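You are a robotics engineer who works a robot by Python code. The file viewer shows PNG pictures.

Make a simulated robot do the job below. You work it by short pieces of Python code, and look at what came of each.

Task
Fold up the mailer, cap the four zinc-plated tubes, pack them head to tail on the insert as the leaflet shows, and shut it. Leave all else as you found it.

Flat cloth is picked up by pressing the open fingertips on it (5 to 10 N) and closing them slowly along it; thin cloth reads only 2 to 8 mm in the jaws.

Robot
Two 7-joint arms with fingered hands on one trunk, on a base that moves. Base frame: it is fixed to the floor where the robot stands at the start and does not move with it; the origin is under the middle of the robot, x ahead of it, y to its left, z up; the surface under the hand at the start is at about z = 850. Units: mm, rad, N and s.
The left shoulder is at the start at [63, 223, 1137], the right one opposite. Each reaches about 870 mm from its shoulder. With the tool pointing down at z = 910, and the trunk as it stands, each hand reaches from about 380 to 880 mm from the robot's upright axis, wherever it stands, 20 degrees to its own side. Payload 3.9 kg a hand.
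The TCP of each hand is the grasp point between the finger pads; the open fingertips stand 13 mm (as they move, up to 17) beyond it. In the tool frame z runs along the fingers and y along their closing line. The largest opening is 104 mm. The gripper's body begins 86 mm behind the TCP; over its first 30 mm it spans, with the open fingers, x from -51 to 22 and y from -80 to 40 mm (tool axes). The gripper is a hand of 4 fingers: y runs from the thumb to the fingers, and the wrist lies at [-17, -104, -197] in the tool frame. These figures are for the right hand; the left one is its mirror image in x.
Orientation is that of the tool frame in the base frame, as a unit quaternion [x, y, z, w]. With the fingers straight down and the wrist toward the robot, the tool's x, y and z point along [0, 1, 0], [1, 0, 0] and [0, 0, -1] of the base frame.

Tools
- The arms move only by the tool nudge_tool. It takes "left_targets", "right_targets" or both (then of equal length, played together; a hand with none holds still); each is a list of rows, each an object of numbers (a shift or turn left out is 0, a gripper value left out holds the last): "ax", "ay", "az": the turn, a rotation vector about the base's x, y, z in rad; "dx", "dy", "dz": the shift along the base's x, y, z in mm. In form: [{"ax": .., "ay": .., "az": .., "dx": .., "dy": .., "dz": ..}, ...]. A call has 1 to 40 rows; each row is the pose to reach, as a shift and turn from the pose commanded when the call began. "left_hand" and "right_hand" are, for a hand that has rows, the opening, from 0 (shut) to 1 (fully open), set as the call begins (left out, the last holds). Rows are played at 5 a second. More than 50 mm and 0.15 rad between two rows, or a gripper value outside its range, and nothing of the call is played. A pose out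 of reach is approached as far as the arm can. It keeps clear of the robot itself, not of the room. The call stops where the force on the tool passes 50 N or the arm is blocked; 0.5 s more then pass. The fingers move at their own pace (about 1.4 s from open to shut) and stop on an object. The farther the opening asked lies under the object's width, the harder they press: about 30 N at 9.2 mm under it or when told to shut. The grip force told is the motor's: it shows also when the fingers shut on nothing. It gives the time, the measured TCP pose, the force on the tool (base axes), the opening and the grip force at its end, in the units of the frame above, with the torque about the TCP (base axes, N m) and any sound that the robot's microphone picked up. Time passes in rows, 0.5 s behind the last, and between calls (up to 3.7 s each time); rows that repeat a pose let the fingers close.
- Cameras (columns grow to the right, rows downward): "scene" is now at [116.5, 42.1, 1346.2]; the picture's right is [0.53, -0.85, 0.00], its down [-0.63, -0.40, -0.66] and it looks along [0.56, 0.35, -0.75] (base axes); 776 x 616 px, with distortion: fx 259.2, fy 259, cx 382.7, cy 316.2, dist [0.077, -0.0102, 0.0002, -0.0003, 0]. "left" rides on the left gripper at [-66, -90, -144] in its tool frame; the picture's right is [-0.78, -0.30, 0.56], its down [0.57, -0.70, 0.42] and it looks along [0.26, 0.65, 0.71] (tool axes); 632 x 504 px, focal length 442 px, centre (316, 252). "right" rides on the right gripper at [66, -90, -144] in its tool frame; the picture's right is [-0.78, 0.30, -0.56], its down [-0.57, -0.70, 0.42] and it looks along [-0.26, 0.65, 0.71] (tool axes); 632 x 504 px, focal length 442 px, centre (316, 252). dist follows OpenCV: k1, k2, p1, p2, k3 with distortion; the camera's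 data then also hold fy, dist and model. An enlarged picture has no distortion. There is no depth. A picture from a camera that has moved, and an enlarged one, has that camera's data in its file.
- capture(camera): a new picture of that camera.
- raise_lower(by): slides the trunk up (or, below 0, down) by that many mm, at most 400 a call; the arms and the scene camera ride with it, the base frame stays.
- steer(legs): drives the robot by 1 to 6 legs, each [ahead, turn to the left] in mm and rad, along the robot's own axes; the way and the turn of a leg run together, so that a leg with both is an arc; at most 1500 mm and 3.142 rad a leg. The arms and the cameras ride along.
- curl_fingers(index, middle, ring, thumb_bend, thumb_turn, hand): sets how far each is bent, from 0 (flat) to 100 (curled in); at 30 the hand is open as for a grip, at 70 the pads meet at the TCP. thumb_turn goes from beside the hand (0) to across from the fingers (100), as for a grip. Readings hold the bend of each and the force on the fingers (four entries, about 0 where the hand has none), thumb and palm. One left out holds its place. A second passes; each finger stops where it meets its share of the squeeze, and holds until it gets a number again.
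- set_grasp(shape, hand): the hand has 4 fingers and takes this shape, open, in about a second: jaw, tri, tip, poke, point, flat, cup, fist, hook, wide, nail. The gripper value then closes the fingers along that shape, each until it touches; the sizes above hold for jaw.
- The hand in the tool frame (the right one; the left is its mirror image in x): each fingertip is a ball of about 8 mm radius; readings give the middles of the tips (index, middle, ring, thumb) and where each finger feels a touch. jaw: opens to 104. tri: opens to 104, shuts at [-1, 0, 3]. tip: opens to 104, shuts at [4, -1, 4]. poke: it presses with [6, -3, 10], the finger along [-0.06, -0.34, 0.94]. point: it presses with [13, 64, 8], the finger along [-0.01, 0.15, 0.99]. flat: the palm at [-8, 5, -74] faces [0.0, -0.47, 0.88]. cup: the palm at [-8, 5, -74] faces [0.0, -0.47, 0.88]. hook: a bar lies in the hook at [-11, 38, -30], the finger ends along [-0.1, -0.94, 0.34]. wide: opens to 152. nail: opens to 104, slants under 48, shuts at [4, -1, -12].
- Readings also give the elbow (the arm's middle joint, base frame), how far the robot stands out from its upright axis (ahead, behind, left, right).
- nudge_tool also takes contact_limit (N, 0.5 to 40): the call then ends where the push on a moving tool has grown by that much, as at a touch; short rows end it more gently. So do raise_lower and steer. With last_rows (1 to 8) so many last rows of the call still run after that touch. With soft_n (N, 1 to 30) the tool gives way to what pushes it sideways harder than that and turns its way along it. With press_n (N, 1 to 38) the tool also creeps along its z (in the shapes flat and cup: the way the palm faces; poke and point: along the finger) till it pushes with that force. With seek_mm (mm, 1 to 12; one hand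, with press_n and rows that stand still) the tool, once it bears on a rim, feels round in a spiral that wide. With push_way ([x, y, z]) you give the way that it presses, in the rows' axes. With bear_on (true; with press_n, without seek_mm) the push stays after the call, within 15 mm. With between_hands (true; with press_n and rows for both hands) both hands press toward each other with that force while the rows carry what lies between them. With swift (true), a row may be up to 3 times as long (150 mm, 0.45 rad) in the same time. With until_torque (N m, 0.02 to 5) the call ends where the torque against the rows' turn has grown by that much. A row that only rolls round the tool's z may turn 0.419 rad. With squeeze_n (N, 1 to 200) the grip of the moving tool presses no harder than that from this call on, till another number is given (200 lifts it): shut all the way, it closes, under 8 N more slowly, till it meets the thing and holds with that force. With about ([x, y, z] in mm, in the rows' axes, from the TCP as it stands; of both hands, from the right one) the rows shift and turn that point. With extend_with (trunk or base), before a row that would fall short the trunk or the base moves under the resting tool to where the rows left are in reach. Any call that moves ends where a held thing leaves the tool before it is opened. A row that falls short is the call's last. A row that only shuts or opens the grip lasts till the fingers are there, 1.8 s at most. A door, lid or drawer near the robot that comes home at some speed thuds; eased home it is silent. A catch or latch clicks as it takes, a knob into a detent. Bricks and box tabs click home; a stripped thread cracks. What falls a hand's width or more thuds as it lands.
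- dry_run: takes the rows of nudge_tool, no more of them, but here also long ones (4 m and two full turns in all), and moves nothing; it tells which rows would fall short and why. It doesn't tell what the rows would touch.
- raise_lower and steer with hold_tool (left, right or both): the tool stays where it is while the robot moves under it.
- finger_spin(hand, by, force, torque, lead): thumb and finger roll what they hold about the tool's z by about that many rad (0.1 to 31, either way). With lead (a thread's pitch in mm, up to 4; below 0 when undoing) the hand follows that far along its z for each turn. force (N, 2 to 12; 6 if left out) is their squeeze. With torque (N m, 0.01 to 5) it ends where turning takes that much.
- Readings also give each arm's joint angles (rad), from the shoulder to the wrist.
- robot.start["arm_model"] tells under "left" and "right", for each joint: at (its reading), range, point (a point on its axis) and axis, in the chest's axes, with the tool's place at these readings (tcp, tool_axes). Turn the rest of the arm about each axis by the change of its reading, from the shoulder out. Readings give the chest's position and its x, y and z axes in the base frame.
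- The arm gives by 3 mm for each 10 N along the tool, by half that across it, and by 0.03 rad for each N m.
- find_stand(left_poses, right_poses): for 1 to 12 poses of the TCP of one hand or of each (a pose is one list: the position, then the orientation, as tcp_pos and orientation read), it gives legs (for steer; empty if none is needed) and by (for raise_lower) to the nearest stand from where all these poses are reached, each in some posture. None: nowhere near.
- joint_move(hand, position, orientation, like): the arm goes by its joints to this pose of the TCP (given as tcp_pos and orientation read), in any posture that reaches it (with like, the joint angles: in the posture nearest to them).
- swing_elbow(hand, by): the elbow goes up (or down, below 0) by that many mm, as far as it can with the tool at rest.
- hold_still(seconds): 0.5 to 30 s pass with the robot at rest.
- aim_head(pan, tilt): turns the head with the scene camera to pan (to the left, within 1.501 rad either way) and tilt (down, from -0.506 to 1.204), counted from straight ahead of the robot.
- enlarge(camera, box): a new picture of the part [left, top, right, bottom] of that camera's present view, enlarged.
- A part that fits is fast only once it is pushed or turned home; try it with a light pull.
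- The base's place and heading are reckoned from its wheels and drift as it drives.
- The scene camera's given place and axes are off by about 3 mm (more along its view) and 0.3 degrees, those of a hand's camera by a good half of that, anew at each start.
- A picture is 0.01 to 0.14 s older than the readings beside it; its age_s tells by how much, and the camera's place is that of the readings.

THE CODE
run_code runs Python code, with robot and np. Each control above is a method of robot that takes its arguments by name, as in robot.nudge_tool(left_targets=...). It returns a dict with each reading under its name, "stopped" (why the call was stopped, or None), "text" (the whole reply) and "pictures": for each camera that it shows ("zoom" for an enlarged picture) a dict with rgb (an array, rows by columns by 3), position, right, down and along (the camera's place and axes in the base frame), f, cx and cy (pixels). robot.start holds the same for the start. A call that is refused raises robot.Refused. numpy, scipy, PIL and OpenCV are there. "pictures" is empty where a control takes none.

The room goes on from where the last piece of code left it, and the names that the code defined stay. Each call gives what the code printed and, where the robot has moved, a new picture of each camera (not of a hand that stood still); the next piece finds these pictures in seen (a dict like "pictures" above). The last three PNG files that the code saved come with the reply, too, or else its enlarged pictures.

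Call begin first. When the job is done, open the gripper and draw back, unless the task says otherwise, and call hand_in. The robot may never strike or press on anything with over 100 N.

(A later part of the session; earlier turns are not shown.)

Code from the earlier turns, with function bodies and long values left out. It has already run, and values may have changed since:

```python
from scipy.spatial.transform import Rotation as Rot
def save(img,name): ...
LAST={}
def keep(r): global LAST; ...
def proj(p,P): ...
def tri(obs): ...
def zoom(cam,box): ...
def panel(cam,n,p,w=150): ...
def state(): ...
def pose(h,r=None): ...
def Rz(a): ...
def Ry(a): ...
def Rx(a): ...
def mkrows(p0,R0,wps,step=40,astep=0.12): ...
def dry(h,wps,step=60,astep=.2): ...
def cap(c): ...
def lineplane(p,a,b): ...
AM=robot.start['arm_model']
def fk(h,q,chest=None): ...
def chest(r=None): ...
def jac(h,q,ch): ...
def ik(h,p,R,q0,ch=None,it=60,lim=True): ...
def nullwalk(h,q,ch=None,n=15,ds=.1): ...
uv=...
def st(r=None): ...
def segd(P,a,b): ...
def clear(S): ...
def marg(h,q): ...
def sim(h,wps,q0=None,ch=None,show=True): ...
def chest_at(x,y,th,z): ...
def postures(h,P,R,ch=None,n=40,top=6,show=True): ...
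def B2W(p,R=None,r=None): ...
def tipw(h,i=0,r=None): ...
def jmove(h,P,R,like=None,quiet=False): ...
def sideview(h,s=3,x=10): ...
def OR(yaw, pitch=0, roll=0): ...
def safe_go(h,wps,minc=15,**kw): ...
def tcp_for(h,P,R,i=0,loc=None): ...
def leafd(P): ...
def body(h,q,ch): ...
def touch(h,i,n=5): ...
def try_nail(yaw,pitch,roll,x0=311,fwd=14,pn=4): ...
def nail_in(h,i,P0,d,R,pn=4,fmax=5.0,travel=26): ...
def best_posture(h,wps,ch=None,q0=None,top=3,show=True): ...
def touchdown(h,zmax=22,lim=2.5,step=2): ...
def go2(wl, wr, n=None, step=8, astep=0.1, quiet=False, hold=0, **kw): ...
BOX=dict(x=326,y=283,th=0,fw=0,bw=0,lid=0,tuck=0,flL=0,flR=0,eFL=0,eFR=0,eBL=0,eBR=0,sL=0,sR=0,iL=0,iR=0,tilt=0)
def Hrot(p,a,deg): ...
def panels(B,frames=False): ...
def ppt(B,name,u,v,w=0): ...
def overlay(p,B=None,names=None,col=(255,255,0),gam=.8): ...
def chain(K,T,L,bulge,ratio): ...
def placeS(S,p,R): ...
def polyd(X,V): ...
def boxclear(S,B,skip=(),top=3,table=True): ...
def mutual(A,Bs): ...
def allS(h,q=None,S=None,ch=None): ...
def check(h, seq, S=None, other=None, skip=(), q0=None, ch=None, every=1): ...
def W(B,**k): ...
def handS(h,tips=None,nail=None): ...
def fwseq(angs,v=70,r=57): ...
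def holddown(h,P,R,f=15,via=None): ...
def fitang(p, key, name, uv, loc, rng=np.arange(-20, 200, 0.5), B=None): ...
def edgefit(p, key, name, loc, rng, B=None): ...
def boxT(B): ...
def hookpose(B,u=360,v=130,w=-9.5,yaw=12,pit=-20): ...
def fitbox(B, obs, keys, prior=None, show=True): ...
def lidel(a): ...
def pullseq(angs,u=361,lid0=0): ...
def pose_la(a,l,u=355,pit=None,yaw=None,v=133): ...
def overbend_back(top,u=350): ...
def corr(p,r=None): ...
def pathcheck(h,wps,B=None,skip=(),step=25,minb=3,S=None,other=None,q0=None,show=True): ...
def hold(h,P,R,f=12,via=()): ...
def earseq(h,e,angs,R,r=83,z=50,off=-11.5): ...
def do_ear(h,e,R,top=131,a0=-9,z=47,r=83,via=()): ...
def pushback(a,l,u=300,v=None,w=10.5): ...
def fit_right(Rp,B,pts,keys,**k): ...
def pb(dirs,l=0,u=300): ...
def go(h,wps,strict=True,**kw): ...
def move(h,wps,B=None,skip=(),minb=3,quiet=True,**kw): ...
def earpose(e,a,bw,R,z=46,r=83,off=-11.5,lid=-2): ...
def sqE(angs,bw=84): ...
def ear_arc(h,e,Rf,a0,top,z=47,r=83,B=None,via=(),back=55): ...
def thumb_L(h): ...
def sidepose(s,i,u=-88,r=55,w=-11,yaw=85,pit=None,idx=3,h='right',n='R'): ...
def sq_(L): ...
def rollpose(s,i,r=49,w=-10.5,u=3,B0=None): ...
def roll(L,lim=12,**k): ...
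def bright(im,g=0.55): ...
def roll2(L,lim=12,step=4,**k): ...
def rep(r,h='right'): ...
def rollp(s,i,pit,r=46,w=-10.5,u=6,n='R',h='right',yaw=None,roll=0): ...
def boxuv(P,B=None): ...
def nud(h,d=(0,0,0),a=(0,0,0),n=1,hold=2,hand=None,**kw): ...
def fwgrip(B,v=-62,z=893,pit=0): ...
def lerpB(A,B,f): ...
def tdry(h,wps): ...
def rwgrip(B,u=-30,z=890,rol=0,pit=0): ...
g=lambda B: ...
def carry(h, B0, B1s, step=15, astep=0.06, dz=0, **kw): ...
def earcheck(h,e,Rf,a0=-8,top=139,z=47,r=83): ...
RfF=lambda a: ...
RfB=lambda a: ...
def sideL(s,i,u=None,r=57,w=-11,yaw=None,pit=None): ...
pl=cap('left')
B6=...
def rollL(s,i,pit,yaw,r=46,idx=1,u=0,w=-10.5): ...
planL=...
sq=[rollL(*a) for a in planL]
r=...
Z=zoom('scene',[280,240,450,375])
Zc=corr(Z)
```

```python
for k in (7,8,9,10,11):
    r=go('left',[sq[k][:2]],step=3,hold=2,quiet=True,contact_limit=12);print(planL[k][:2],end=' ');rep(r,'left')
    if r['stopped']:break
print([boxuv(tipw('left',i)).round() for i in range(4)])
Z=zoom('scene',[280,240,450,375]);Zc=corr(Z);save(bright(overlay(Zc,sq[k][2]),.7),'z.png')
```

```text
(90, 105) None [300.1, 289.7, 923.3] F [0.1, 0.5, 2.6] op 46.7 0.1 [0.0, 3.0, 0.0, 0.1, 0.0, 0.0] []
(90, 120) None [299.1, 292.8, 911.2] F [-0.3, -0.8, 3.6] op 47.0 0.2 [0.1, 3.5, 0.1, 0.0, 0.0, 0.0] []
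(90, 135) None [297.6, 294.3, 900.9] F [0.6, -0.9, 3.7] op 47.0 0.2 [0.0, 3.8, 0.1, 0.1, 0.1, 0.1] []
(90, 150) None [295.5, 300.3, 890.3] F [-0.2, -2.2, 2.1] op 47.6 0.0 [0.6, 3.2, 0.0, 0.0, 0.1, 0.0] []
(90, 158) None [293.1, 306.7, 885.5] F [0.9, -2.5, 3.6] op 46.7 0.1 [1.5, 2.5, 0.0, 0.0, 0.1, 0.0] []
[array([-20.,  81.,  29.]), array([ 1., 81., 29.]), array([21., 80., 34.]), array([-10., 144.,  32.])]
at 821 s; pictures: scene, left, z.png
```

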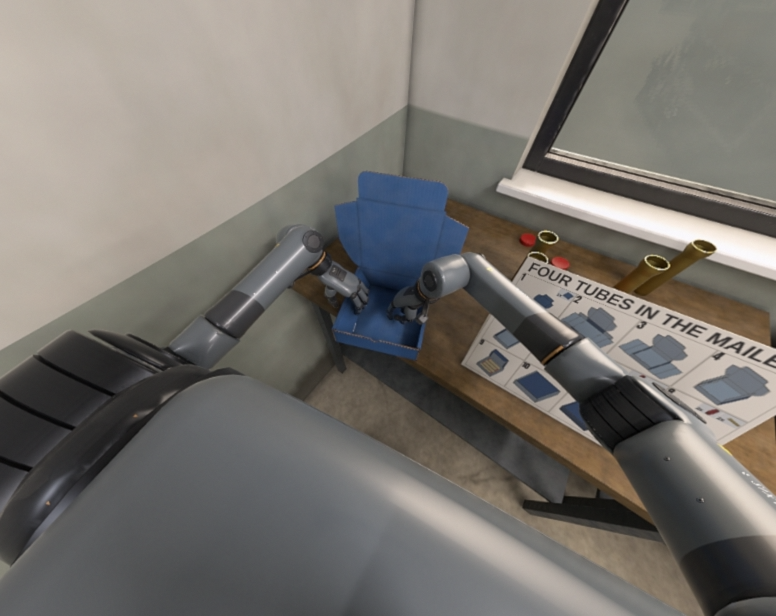

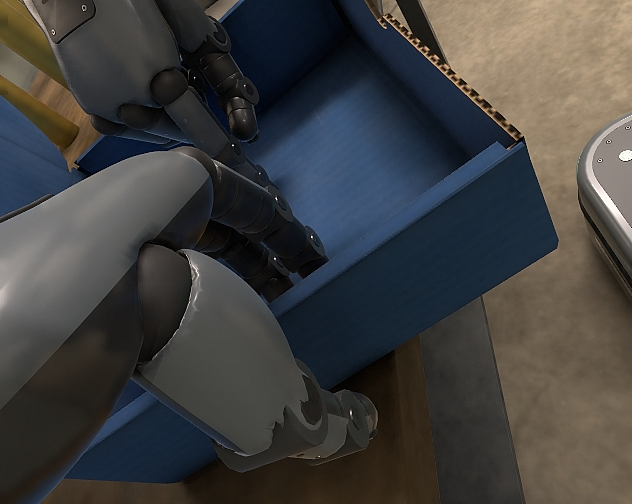

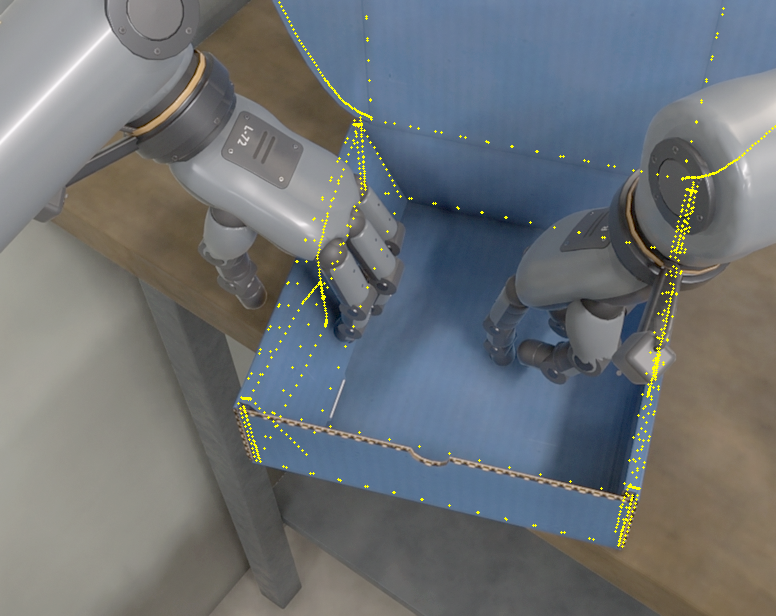

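```python
vb=boxT(BOX)[:3,1];ub=boxT(BOX)[:3,0]
r=nud('left',-4*vb+[0,0,-3],n=1,hold=1)
r=nud('left',-3*vb+[0,0,-7],n=3,hold=3,hand=0.30,squeeze_n=200);print([boxuv(tipw('left',i)).round() for i in range(4)])
r=nud('left',2*vb,n=2,hold=7,hand=0.0);print([boxuv(tipw('left',i)).round() for i in range(4)])
for k in range(6):
    if r['left_opening']<11:break
    r=nud('left',1.8*vb)
print([boxuv(tipw('left',i)).round() for i in range(4)],r.get('left_touch'))
Z=zoom('scene',[280,240,450,375]);save(bright(Z['rgb'],.7),'z.png')
```

```text
None [293.6, 305.1, 882.9] F [1.4, -2.6, 2.9] op 45.3 0.1 [1.7, 1.4, 0.0, 0.1, 0.1, 0.0] []
None [295.1, 300.2, 874.9] F [0.4, -3.1, 1.4] op 30.4 0.1 [2.0, 1.1, 0.0, 0.0, 0.0, 0.0] []
[array([-20.,  81.,  19.]), array([-0., 80., 19.]), array([21., 79., 23.]), array([-12., 124.,  22.])]
None [293.8, 303.1, 873.1] F [1.7, 1.3, 0.0] op 22.8 29.9 [13.9, 6.3, 2.7, 0.0, 24.0, 0.0] []
[array([-21.,  87.,  19.]), array([ 0., 86., 18.]), array([19., 87., 22.]), array([-11., 122.,  20.])]
None [294.5, 303.9, 874.2] F [-0.8, -2.0, 0.3] op 22.3 29.8 [13.6, 6.0, 2.6, 0.0, 21.1, 0.0] []
None [292.4, 306.5, 873.2] F [2.1, -1.2, -2.1] op 17.8 29.9 [13.6, 6.4, 2.1, 0.0, 20.5, 0.0] []
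None [291.1, 308.7, 872.9] F [-0.9, 0.9, -4.4] op 12.2 29.9 [13.1, 5.3, 2.3, 0.0, 22.7, 0.0] []
None [291.1, 308.9, 872.9] F [0.7, -0.5, -2.3] op 12.1 29.9 [14.0, 5.9, 2.7, 0.1, 21.6, 0.1] []
None [290.7, 310.4, 872.8] F [2.1, -2.3, -5.2] op 11.5 29.9 [14.3, 6.6, 3.0, 0.0, 20.8, 0.1] []
None [288.8, 311.7, 872.7] F [2.2, -2.8, -2.8] op 11.7 30.2 [14.7, 6.6, 2.7, 0.1, 21.2, 0.0] []
[array([-20., 104.,  18.]), array([ -1., 102.,  18.]), array([ 19., 103.,  22.]), array([-12., 123.,  20.])] [[-8.2, 9.1, 3.1], [11.7, 9.6, 2.8], [30.6, 8.8, -0.7], [-0.4, -0.1, -0.5]]
at 833 s; pictures: scene, right, left, z.png
```

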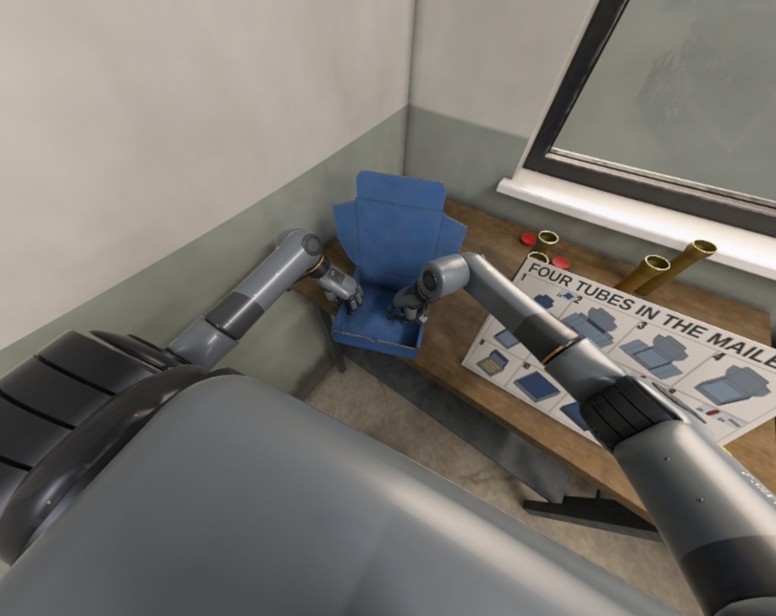

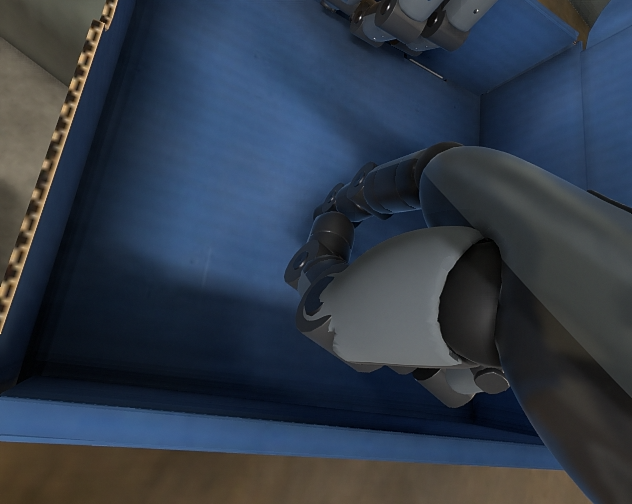

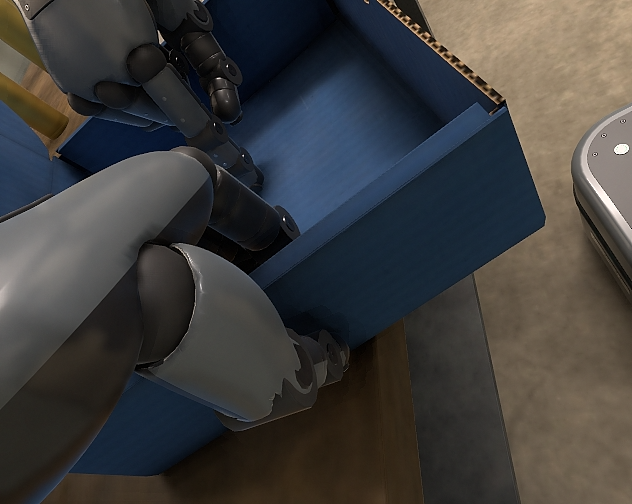

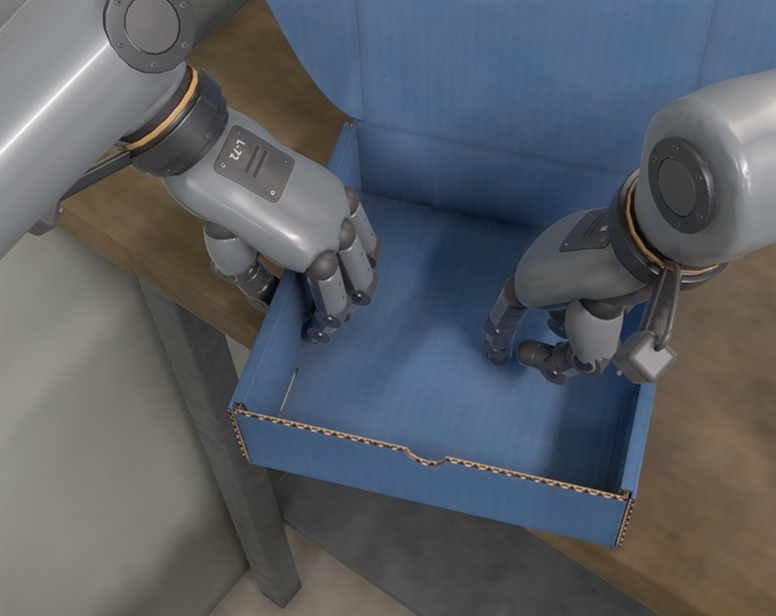

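```python
r=nud('left',-1.5*vb+[0,0,-2],hand=0.0,squeeze_n=8,hold=4)
r=nud('left',hand=0.22,squeeze_n=200,hold=5);print(r.get('left_touch'))
r=nud('left',hand=0.4,hold=4);print(r.get('left_touch'))
r=go('left',[(pose('left')[0]+[0,0,95],None)],step=20,quiet=True);rep(r,'left')
Z=zoom('scene',[320,280,400,345]);save(bright(Z['rgb'],.6),'z.png')
save(bright(zoom('right',[330,0,520,130])['rgb'],.5),'r.png')
```

```text
None [290.4, 311.6, 874.6] F [1.4, -2.1, 1.2] op 9.3 8.6 [4.0, 1.7, 1.1, 0.1, 4.3, 0.0] [('heard', 'click, click')]
   EXTRA [('heard', 'click, click')]
None [290.7, 311.5, 872.4] F [0.5, -0.9, -0.3] op 23.3 0.0 [0.0, 0.0, 0.0, 0.0, 0.0, 0.1] [('heard', 'click, click')]
   EXTRA [('heard', 'click, click')]
None
None [290.8, 311.6, 872.3] F [-0.2, -0.1, 0.5] op 40.5 0.0 [0.0, 0.0, 0.0, 0.0, 0.0, 0.1] []
None
None [291.2, 311.4, 967.2] F [0.4, 0.1, 0.0] op 40.5 0.0 [0.1, 0.0, 0.0, 0.0, 0.0, 0.0] []
at 841 s; pictures: scene, right, left, z.png, r.png
```

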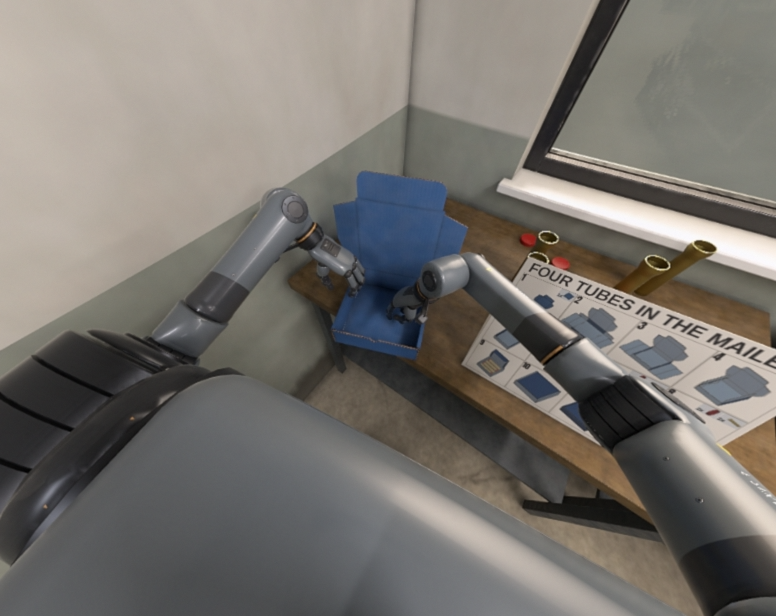

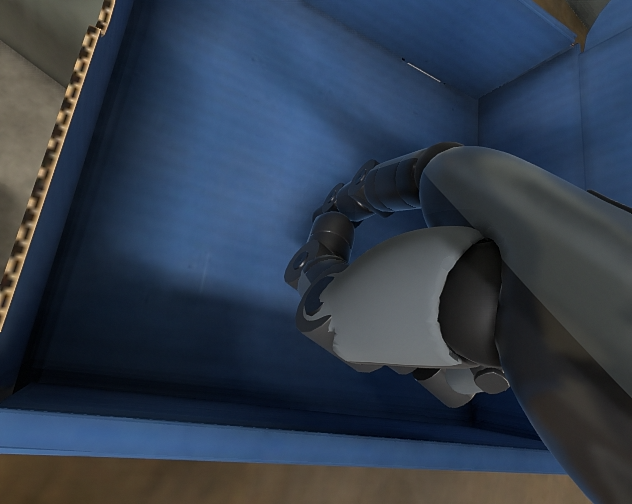

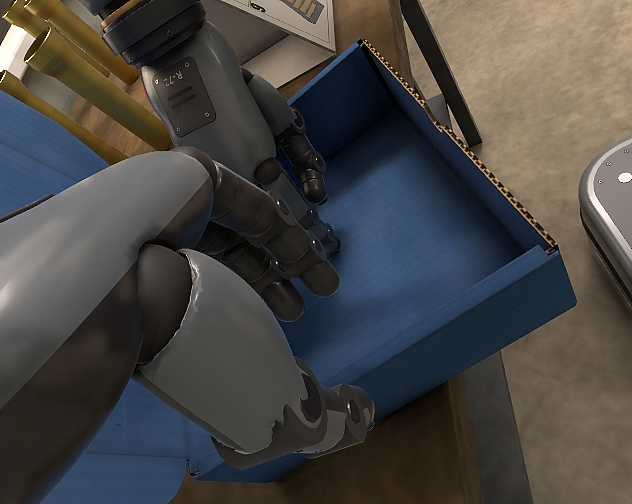

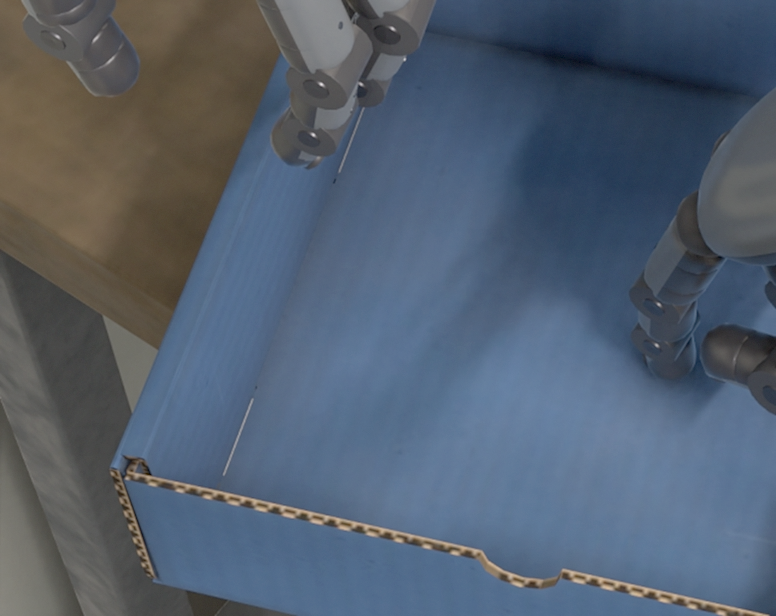

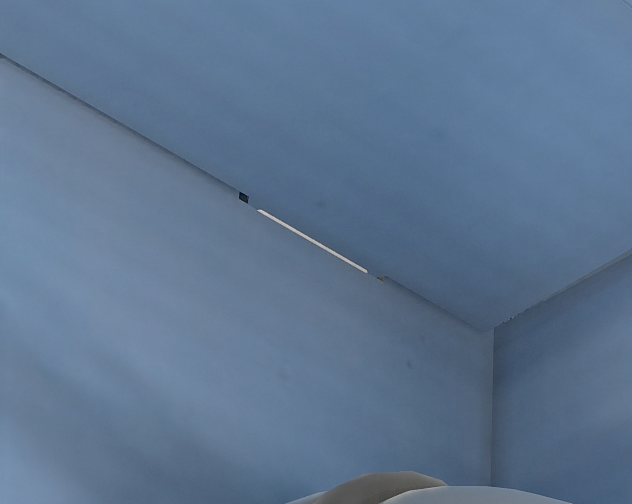

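```python
BOX.update(sL=90,iL=180,eFL=90,eBL=90,bw=89,y=211)
def SIDE(h,phi,down=0):
    # hand horizontal, index on top; phi heading of tool z; down: roll about the closing line
    z=np.array([np.cos(np.radians(phi)),np.sin(np.radians(phi)),0]);x=np.array([0,0,1. if h=='right' else -1.])
    R=Rot.from_matrix(np.c_[x,np.cross(z,x),z])
    return R*Rot.from_rotvec([0,np.radians(-down if h=='right' else down),0])
BT=W(BOX,x=410,y=325,th=12)
for bx,by,hd,cz in((-200,60,17,1250),(-150,40,17,1200),(-200,0,20,1200)):
    ch=chest_at(bx,by,hd,cz);print('BASE',bx,by,hd,cz)
    for h,phi,q0 in(('right',45,[0.3,0.5,-0.3,1.8,0,0,0]),('left',-25,[-0.3,0.5,0.3,1.8,0,0,0])):
        for tx,u in((330,-75),(540,75)):
            R=SIDE(h,phi);P=np.array([tx,85,945.]);Pb=ppt(BT,'base',u,0,40)
            wps=[(P-R.apply([0,0,70]),R),(P,R),(P+[0,0,130],R),(Pb+[0,0,150],OR(12)),(Pb,OR(12))]
            print(h,tx,end='');best_posture(h,wps,ch=ch,q0=q0,top=1)
```

```text
BASE -200 60 17 1250
right 330   2 (49, 'palm-table') (0.0, 2) 26 [-0.81 -0.22 -0.4   2.22  0.77  0.13  0.47] [-261.  -95. 1030.]
right 540   -12 (-40, 'palm-leaf') (0.0, 2) 10 [ 0.04 -0.4   0.24  1.5  -0.63  0.12  1.8 ] [-62. -20. 982.]
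left 330   17 (29, 'elbow-wall') (0.0, 2) 63 [ 0.29  0.41 -1.25  1.98  1.99  1.29 -0.09] [-129.  403.  989.]
left 540   no ik 122.8855290776042
BASE -150 40 17 1200
right 330   0 (48, 'palm-table') (0.0, 2) 7 [-1.07 -0.25 -0.66  2.36  0.44  0.15  0.6 ] [-259.  -97. 1033.]
right 540   no ik 7.63005112381998
left 330   2 (55, 'palm-table') (0.0, 2) 71 [-1.03 -0.35 -0.94  2.1   0.28  0.17  0.52] [-289.   72. 1032.]
left 540   no ik 61.21326017092051
BASE -200 0 20 1200
right 330   no ik 3.2578525715258957
right 540   no ik 20.04306629479598
left 330   no ik 13.362097236867669
left 540   no ik 70.90242257302711
at 841 s; pictures: none, as the robot has not moved
```

```python
def feas(h,P,R,ch,n=10):
    rg=np.array(AM[h]['range']);rs=np.random.RandomState(1);best=(-1,None)
    for i in range(n):
        q,e,pts=ik(h,P,R,rg[:,0]+(rg[:,1]-rg[:,0])*(.15+.7*rs.rand(7)),ch)
        if e<1 and marg(h,q)[0]>best[0]:best=(marg(h,q)[0],q.round(2),pts[3].round())
    return best
import time;t0=time.time()
for cz in(1100,1250):
    ch=chest_at(0,0,0,cz)
    for X,Y in((550,-250),(550,-100),(550,50),(700,-250),(700,-100),(700,50)):
        print(cz,X,Y,[(phi,feas('right',np.array([X,Y,945.]),SIDE('right',phi),ch,8)[0]) for phi in(0,25,50,75,100)])
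print(time.time()-t0)
```

```text
1100 550 -250 [(0, 0.2), (25, 0.29), (50, 0.5), (75, 0.73), (100, 0.74)]
1100 550 -100 [(0, 0.12), (25, 0.26), (50, 0.35), (75, 0.58), (100, 0.65)]
1100 550 50 [(0, 0.18), (25, 0.15), (50, 0.27), (75, 0.59), (100, 0.79)]
1100 700 -250 [(0, 0.34), (25, 0.53), (50, 0.97), (75, 0.98), (100, 0.63)]
1100 700 -100 [(0, 0.25), (25, 0.32), (50, 0.66), (75, 0.93), (100, 0.82)]
1100 700 50 [(0, 0.29), (25, 0.29), (50, 0.39), (75, 1.03), (100, 0.81)]
1250 550 -250 [(0, 0.27), (25, 0.62), (50, 0.87), (75, 0.79), (100, 0.65)]
1250 550 -100 [(0, 0.32), (25, 0.49), (50, 0.74), (75, 0.83), (100, 0.85)]
1250 550 50 [(0, 0.18), (25, 0.31), (50, 0.57), (75, 0.92), (100, 0.89)]
1250 700 -250 [(0, 0.48), (25, 0.77), (50, 0.99), (75, 0.94), (100, -1)]
1250 700 -100 [(0, 0.36), (25, 0.61), (50, 0.93), (75, 1.19), (100, 0.32)]
1250 700 50 [(0, -1), (25, 0.54), (50, 0.72), (75, 0.82), (100, 0.5)]
8.330090761184692
at 841 s; pictures: none, as the robot has not moved
```

```python
sc=corr(cap('scene'))
B6=fitbox(BOX,[(sc,'flL',(365,161),(334,205)),(sc,'flR',(365,-161),(467,226)),(sc,'tuck',(392.5,98),(357,199)),(sc,'tuck',(392.5,-98),(444,210.5))],['lid']);BOX.update(lid=B6['lid'])
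r=nud('left',hand=0.9,hold=4)
def lidpose(a,r=150,v=62,w=11,yaw=10):
    B=W(BOX,lid=a);R=OR(yaw,float(np.interp(a,[-80,-40,5],[5,25,42])))
    return tcp_for('left',ppt(B,'lid',177.5+r,v,w),R,1),R,B
sq=[lidpose(BOX['lid'],w=35)]+[lidpose(a) for a in(BOX['lid'],-15,-30,-45,-60,-74)]
check('left',sq,skip=[('indexT','lid'),('middleT','lid'),('ringT','lid')])
p0,R0=pose('left');via=[(p0+[-20,0,70],None),(sq[0][0]+[-30,0,0],sq[0][1]),sq[0][:2]]
pathcheck('left',via);print(tdry('left',via+[s[:2] for s in sq])[:200])
```

```text
{'lid': -1.8} res [-0.4 -0.9  4.8  2.2  2.4 -2.1  0.5  2.1]
None [291.3, 311.9, 966.6] F [0.9, -0.5, -0.4] op 93.7 0.0 [0.0, 0.0, 0.0, 0.1, 0.0, 0.1] []
0 [ 358  283 1040] e0 (84, 'wristback-wall') (0.11, 4) [(27, 'ringT-flL'), (28, 'ringD-lid'), (51, 'ringD-tuck')] (94, 'thumbT/indexK')
1 [ 379  293 1038] e0 (214, 'palm-table') (0.19, 4) [(4, 'ringD-lid'), (10, 'ringT-flL'), (34, 'ringP-tuck')] (94, 'cam/cam')
2 [ 408  306 1039] e0 (221, 'palm-table') (0.27, 2) [(6, 'ringD-lid'), (11, 'ringT-flL'), (39, 'ring2-tuck')] (93, 'cam/wrist')
3 [ 440  321 1031] e0 (210, 'palm-wall') (0.31, 2) [(9, 'ringD-lid'), (11, 'ringT-flL'), (43, 'ringD-tuck')] (86, 'cam/wrist')
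4 [ 468  334 1014] e0 (197, 'palm-wall') (0.36, 2) [(12, 'ringD-lid'), (12, 'ringT-flL'), (45, 'ringD-tuck')] (87, 'cam/wrist')
5 [489 344 991] e0 (186, 'palm-wall') (0.41, 2) [(13, 'ringT-flL'), (14, 'middleD-lid'), (47, 'ringD-tuck')] (96, 'cam/wrist')
6 [503 350 965] e0 (170, 'palm-table') (0.45, 2) [(14, 'ringT-flL'), (15, 'middleD-lid'), (41, 'thumbT-bw')] (108, 'cam/wrist')
left box (22, 'ringT-lid') other (80, 'middleT/indexK') room (84, 'wristback-wall') marg (0.01, 4) e0
every row is in reach
left fingertips at the last pose, as now bent (base frame): [[558.0, 347.0, 969.0], [554.0, 370.0, 969.0], [549.0, 392.0, 972.0], [449.0, 340.0, 955.0]]
at 843 s; pictures: scene, left
```

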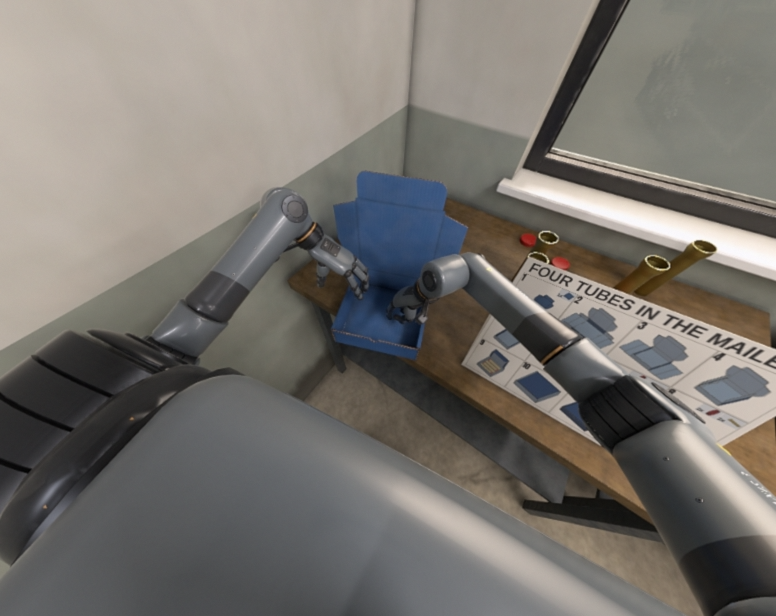

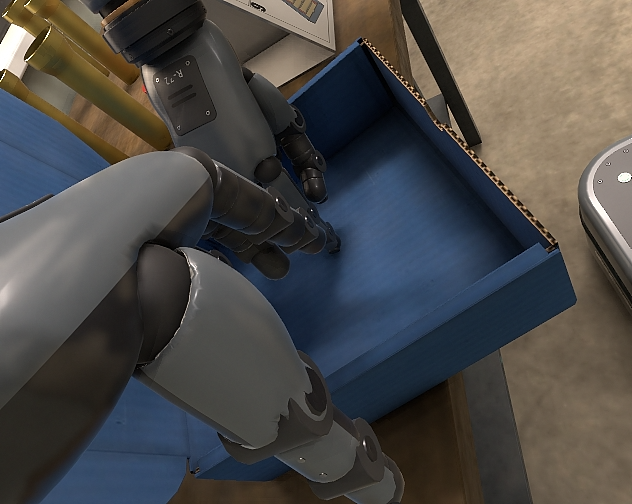

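```python
r=go('left',via,step=25,quiet=True);rep(r,'left')
r=go('left',[s[:2] for s in sq[1:]],step=12,hold=2,quiet=True,contact_limit=5);rep(r,'left')
if not r['stopped']:
    r=go('left',[lidpose(a)[:2] for a in(-60,-45,-30,-20)],step=15,quiet=True);rep(r,'left')
    r=go('left',[((330,300,1060),OR(5,15))],step=25,quiet=True);rep(r,'left')
Z=zoom('scene',[310,170,510,365]);Zc=corr(Z);save(bright(overlay(Zc,W(BOX,lid=-33)),.7),'z.png')
```

```text
None [355.4, 282.1, 1041.6] F [-0.5, -0.1, 0.3] op 93.7 0.0 [0.1, 0.0, 0.0, 0.0, 0.1, 0.0] []
None [503.5, 351.4, 963.4] F [-1.0, -0.1, 1.2] op 93.7 0.0 [0.0, 0.7, 0.0, 0.0, 0.0, 0.0] []
None [421.2, 310.7, 1035.6] F [-0.6, -0.3, 0.0] op 93.6 0.1 [0.0, 0.0, 0.1, 0.0, 0.0, 0.0] []
None [329.1, 300.3, 1060.8] F [0.0, 0.6, -0.6] op 93.6 0.0 [0.0, 0.1, 0.0, 0.0, 0.0, 0.1] []
at 861 s; pictures: scene, right, left, z.png
```

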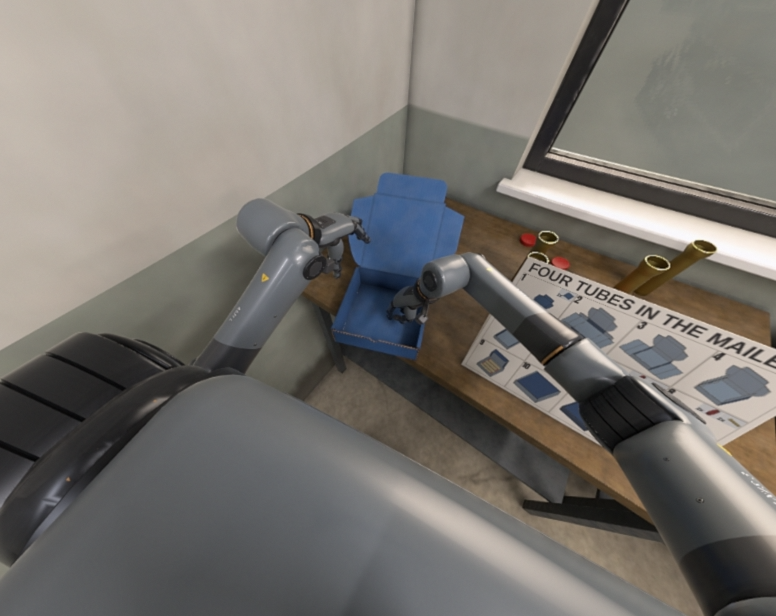

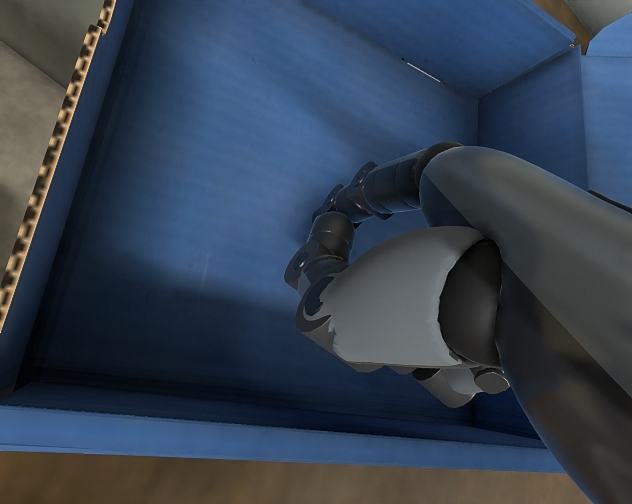

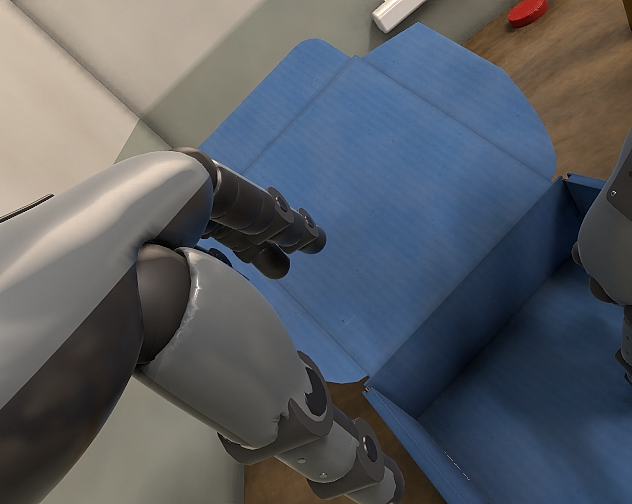

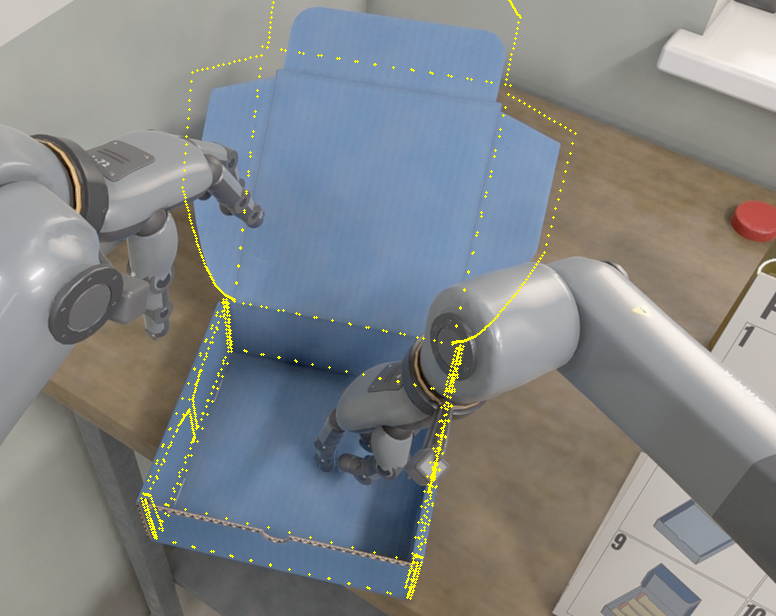

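```python
BOX.update(lid=-48)
r=go('right',[(pose('right')[0]+[0,0,20],None)],step=7,quiet=True)
move('right',[(pose('right')[0]+[0,-10,75],None)],step=25,minb=0)
g=lambda B:rwgrip(B,-40,z=888,rol=-8)
P,R=g(BOX)
move('right',[(P+[0,10,95],R)],step=25)
keep(robot.set_grasp(shape='jaw',hand='right'));r=nud('right',hand=0.4,hold=4)
move('right',[(P+[0,0,60],R),(P,R)],step=15)
r=nud('right',hand=0.0,squeeze_n=200,hold=6)
BT=W(BOX,x=425,y=285,th=10)
r=carry('right',BOX,[lerpB(BOX,BT,.5),BT],hold=2,dz=0.5)
BOX.update(BT)
r=nud('right',hand=0.4,hold=4)
r=go('right',[(pose('right')[0]+[0,0,90],None)],step=25,quiet=True);rep(r)
Z=zoom('scene',[310,170,510,365]);Zc=corr(Z);save(bright(overlay(Zc,BOX),.7),'z.png')
```

```text
right box (25, 'ringP-iR') other (107, 'middleK/indexT') room (104, 'fore-leaf') marg (0.24, 7) e0
right box (68, 'thumbD-iR') other (110, 'middleK/indexT') room (90, 'wrist-leaf') marg (0.31, 7) e0
None [355.7, 104.8, 981.4] F [0.0, 0.2, 0.5] op 41.9 0.1 [0.0, 0.0, 0.0, 0.0, 0.1, 0.1] []
right box (17, 'ringT-iR') other (137, 'ringP/indexT') room (42, 'wrist-leaf') marg (0.83, 7) e0
None [355.6, 94.8, 890.2] F [-0.7, -0.9, 0.4] op 2.5 29.6 [14.6, 10.5, 2.9, 0.0, 27.7, 0.2] []
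carry 0 (43, 'wrist-leaf') (0.63, 2) every row is in reach
right fingertips a
None [405.8, 171.2, 890.1] F [0.8, 0.3, 0.5] op 2.7 30.0 [15.5, 10.0, 3.0, 0.1, 28.2, 0.1] []
None [405.7, 171.1, 890.2] F [0.0, -0.1, -0.5] op 41.7 0.0 [0.0, 0.0, 0.0, 0.0, 0.0, 0.0] []
None [406.4, 171.8, 980.4] F [0.2, 0.4, 0.6] op 41.7 0.0 [0.1, 0.0, 0.0, 0.2, 0.0, 0.1] []
at 878 s; pictures: scene, right, z.png
```

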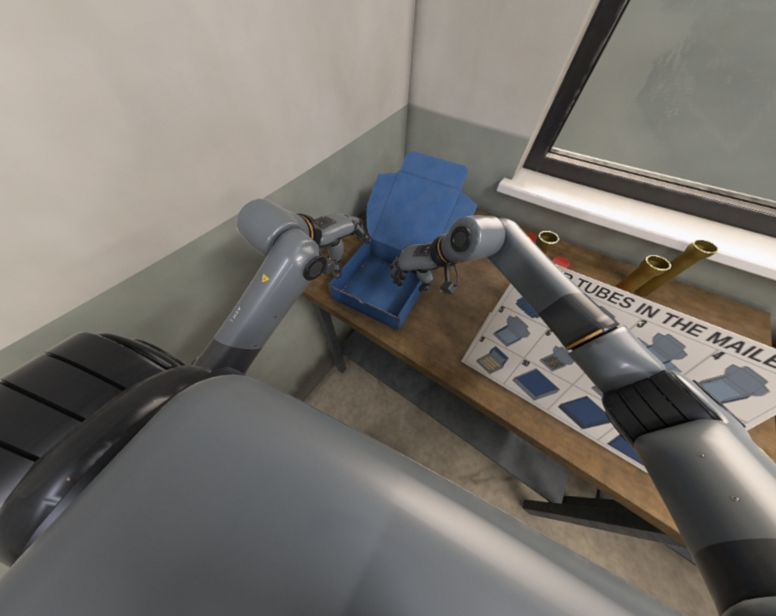

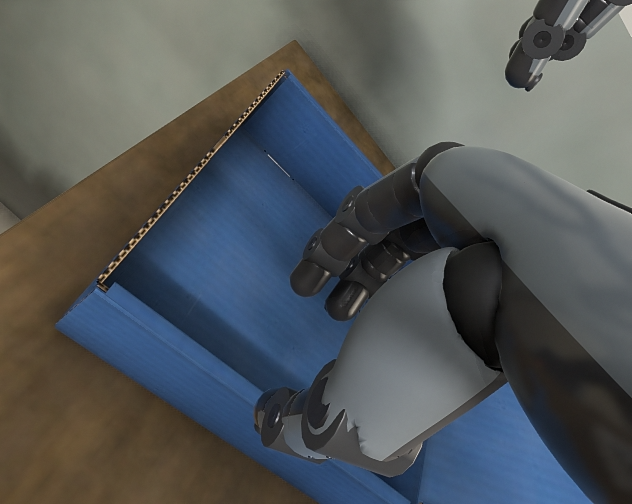

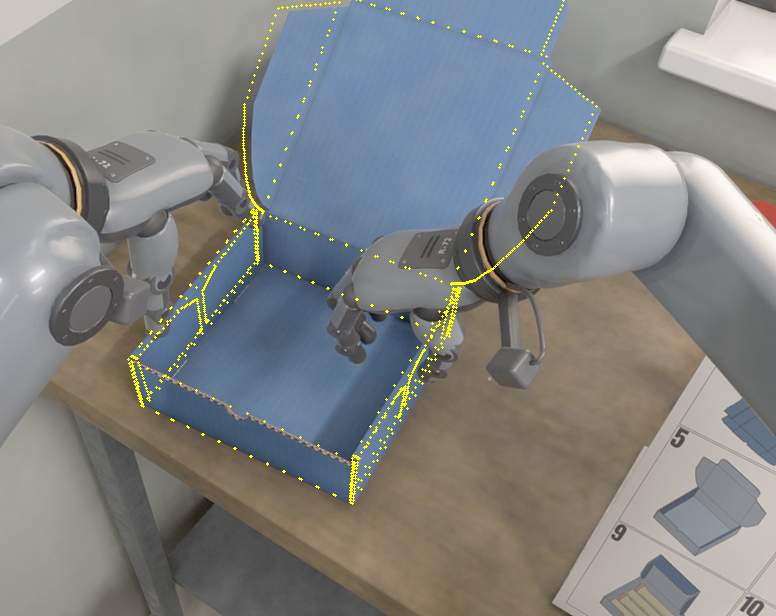

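```python
save(bright(zoom('right',[230,120,330,200])['rgb'],.5),'r0.png')
keep(robot.set_grasp(shape='point',hand='left'))
Rl=OR(10,-10);Pw=ppt(BOX,'base',0,109.5,0);Pw[2]=938
Pt=tcp_for('left',Pw,Rl)
move('left',[(Pt+[0,0,50],Rl),(Pt,Rl)],step=25)
r=touchdown('left',zmax=15,lim=2.5,step=1.5);rep(r,'left');print(boxuv(tipw('left')).round(1),r.get('left_touch'))
r=go('left',[(None,None)],hold=8,press_n=14,quiet=True);rep(r,'left');print(boxuv(tipw('left')).round(1))
save(bright(zoom('right',[230,120,330,200])['rgb'],.5),'r1.png')
r=go('left',[(pose('left')[0]+[0,0,60],None)],step=15,quiet=True);rep(r,'left')
save(bright(zoom('right',[230,120,330,200])['rgb'],.5),'r2.png')
```

```text
left box (9, 'indexT-iL') other (84, 'indexT/middleP') room (121, 'wrist-wall') marg (0.13, 4) e0
stopped in row 10 (left hand): the force on the tool changed by as much as was asked; the commanded pose now lies on the row's line, as far along as the tool got [339.4, 394.6, 938.5] F [-0.7, -0.1, 1.7] op 0.0 0.0 [1.6, 0.1, 0.0, 0.0, 0.1, 0.0] []
[ -4.4 110.2  76.2] [[-17.1, 68.2, 5.8], None, None, None]
None [341.7, 394.1, 935.7] F [-2.3, 0.1, 12.4] op 95.7 0.1 [13.1, 0.1, 0.0, 0.0, 0.1, 0.1] []
[ -0.6 109.2  76.5]
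None [339.7, 394.7, 985.4] F [1.4, -0.6, 0.0] op 95.7 0.1 [0.0, 0.1, 0.1, 0.0, 0.0, 0.1] []
at 889 s; pictures: scene, left, r0.png, r1.png, r2.png
```

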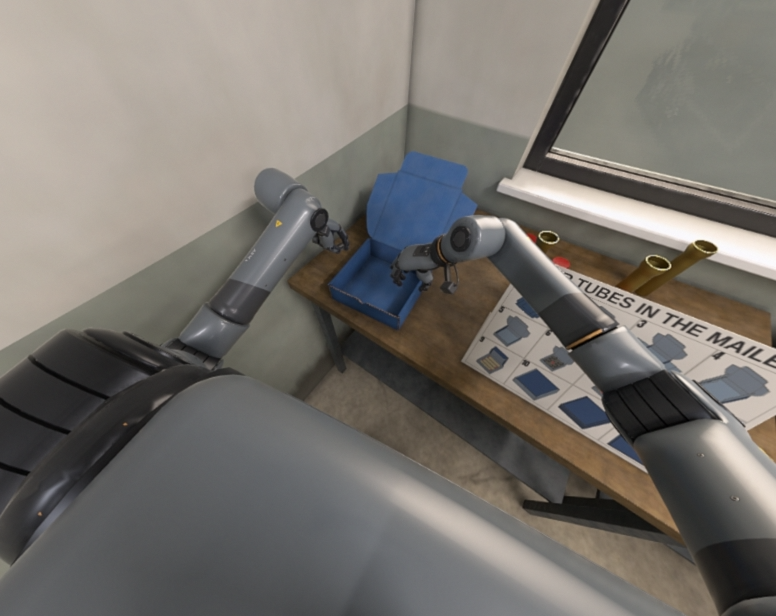

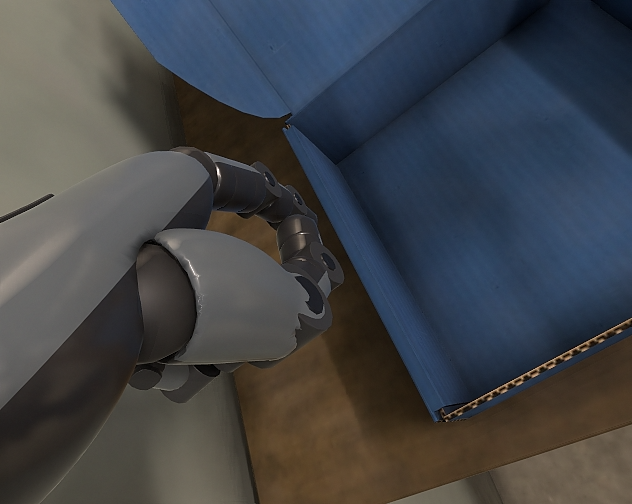

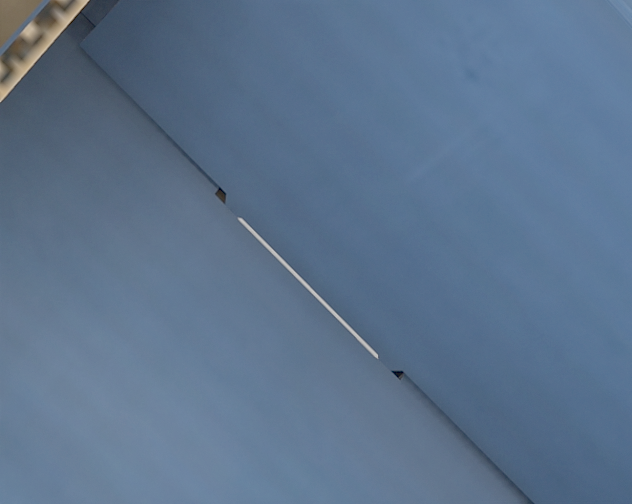

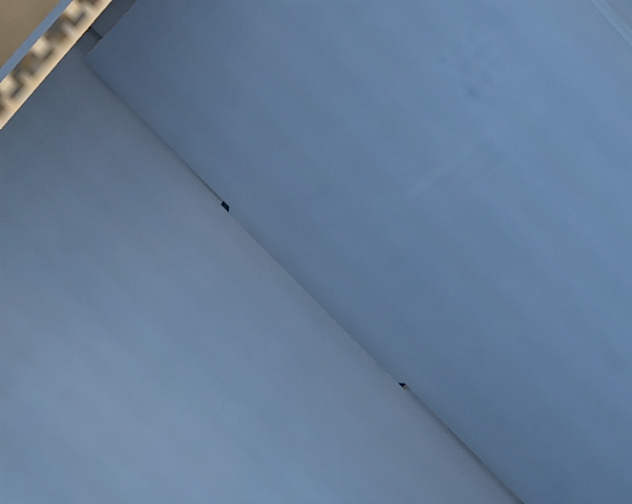

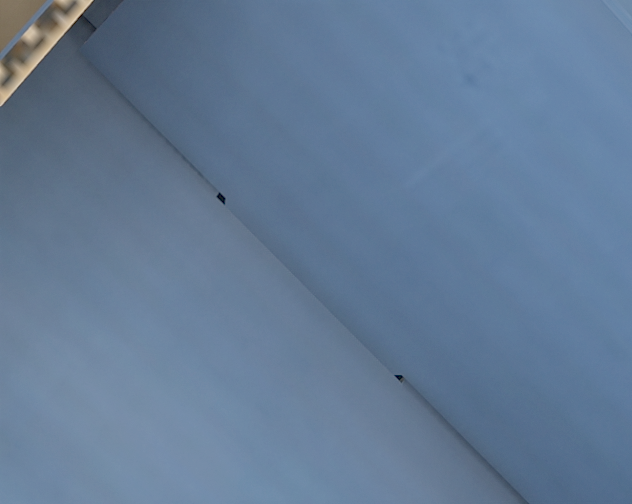

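```python
keep(robot.set_grasp(shape='point',hand='right'))
Rr=OR(95,-10,-5);Pw=ppt(BOX,'base',0,-109.5,0);Pw[2]=938
Pt=tcp_for('right',Pw,Rr)
move('right',[(Pt+[0,0,50],Rr),(Pt,Rr)],step=25)
move('left',[((330,340,1010),OR(-25,5))],step=25)
pl=cap('left');uv=proj(pl,np.array([ppt(BOX,'base',u,-105,1.5) for u in(-90,90)]));print(uv)
bx=[int(max(0,uv[:,0].min()-15)),int(max(0,uv[:,1].min()-25)),int(min(632,uv[:,0].max()+15)),int(uv[:,1].max()+25)]
save(bright(zoom('left',bx)['rgb'],.5),'r0.png')
r=touchdown('right',zmax=15,lim=2.5,step=1.5);rep(r);print(boxuv(tipw('right')).round(1),r.get('right_touch'))
r=go('right',[(None,None)],hold=8,press_n=14,quiet=True);rep(r);print(boxuv(tipw('right')).round(1))
r=go('right',[(pose('right')[0]+[0,0,80],None)],step=15,quiet=True);rep(r)
save(bright(zoom('left',bx)['rgb'],.5),'r2.png')
```

```text
right box (9, 'indexT-iR') other (146, 'indexD/thumbD') room (36, 'wrist-leaf') marg (0.56, 7) e0
left box (52, 'indexT-iL') other (131, 'indexT/indexP') room (101, 'wristback-wall') marg (0.36, 4) e0
[('the right forearm leant on something, up to 4 N', '')]
Traceback (most recent call last):
  File "code171", line 5, in <module>
    move('left',[((330,340,1010),OR(-25,5))],step=25)
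    ~~~~^^^^^^^^^^^^^^^^^^^^^^^^^^^^^^^^^^^^^^^^^^^^^
  File "code93", line 7, in move
    r=go(h,wps,quiet=quiet,**kw)
  File "code92", line 10, in go
    if strict:raise Exception('fell short')
              ^^^^^^^^^^^^^^^^^^^^^^^^^^^^^
Exception: fell short
at 894 s; pictures: scene, right, left
```

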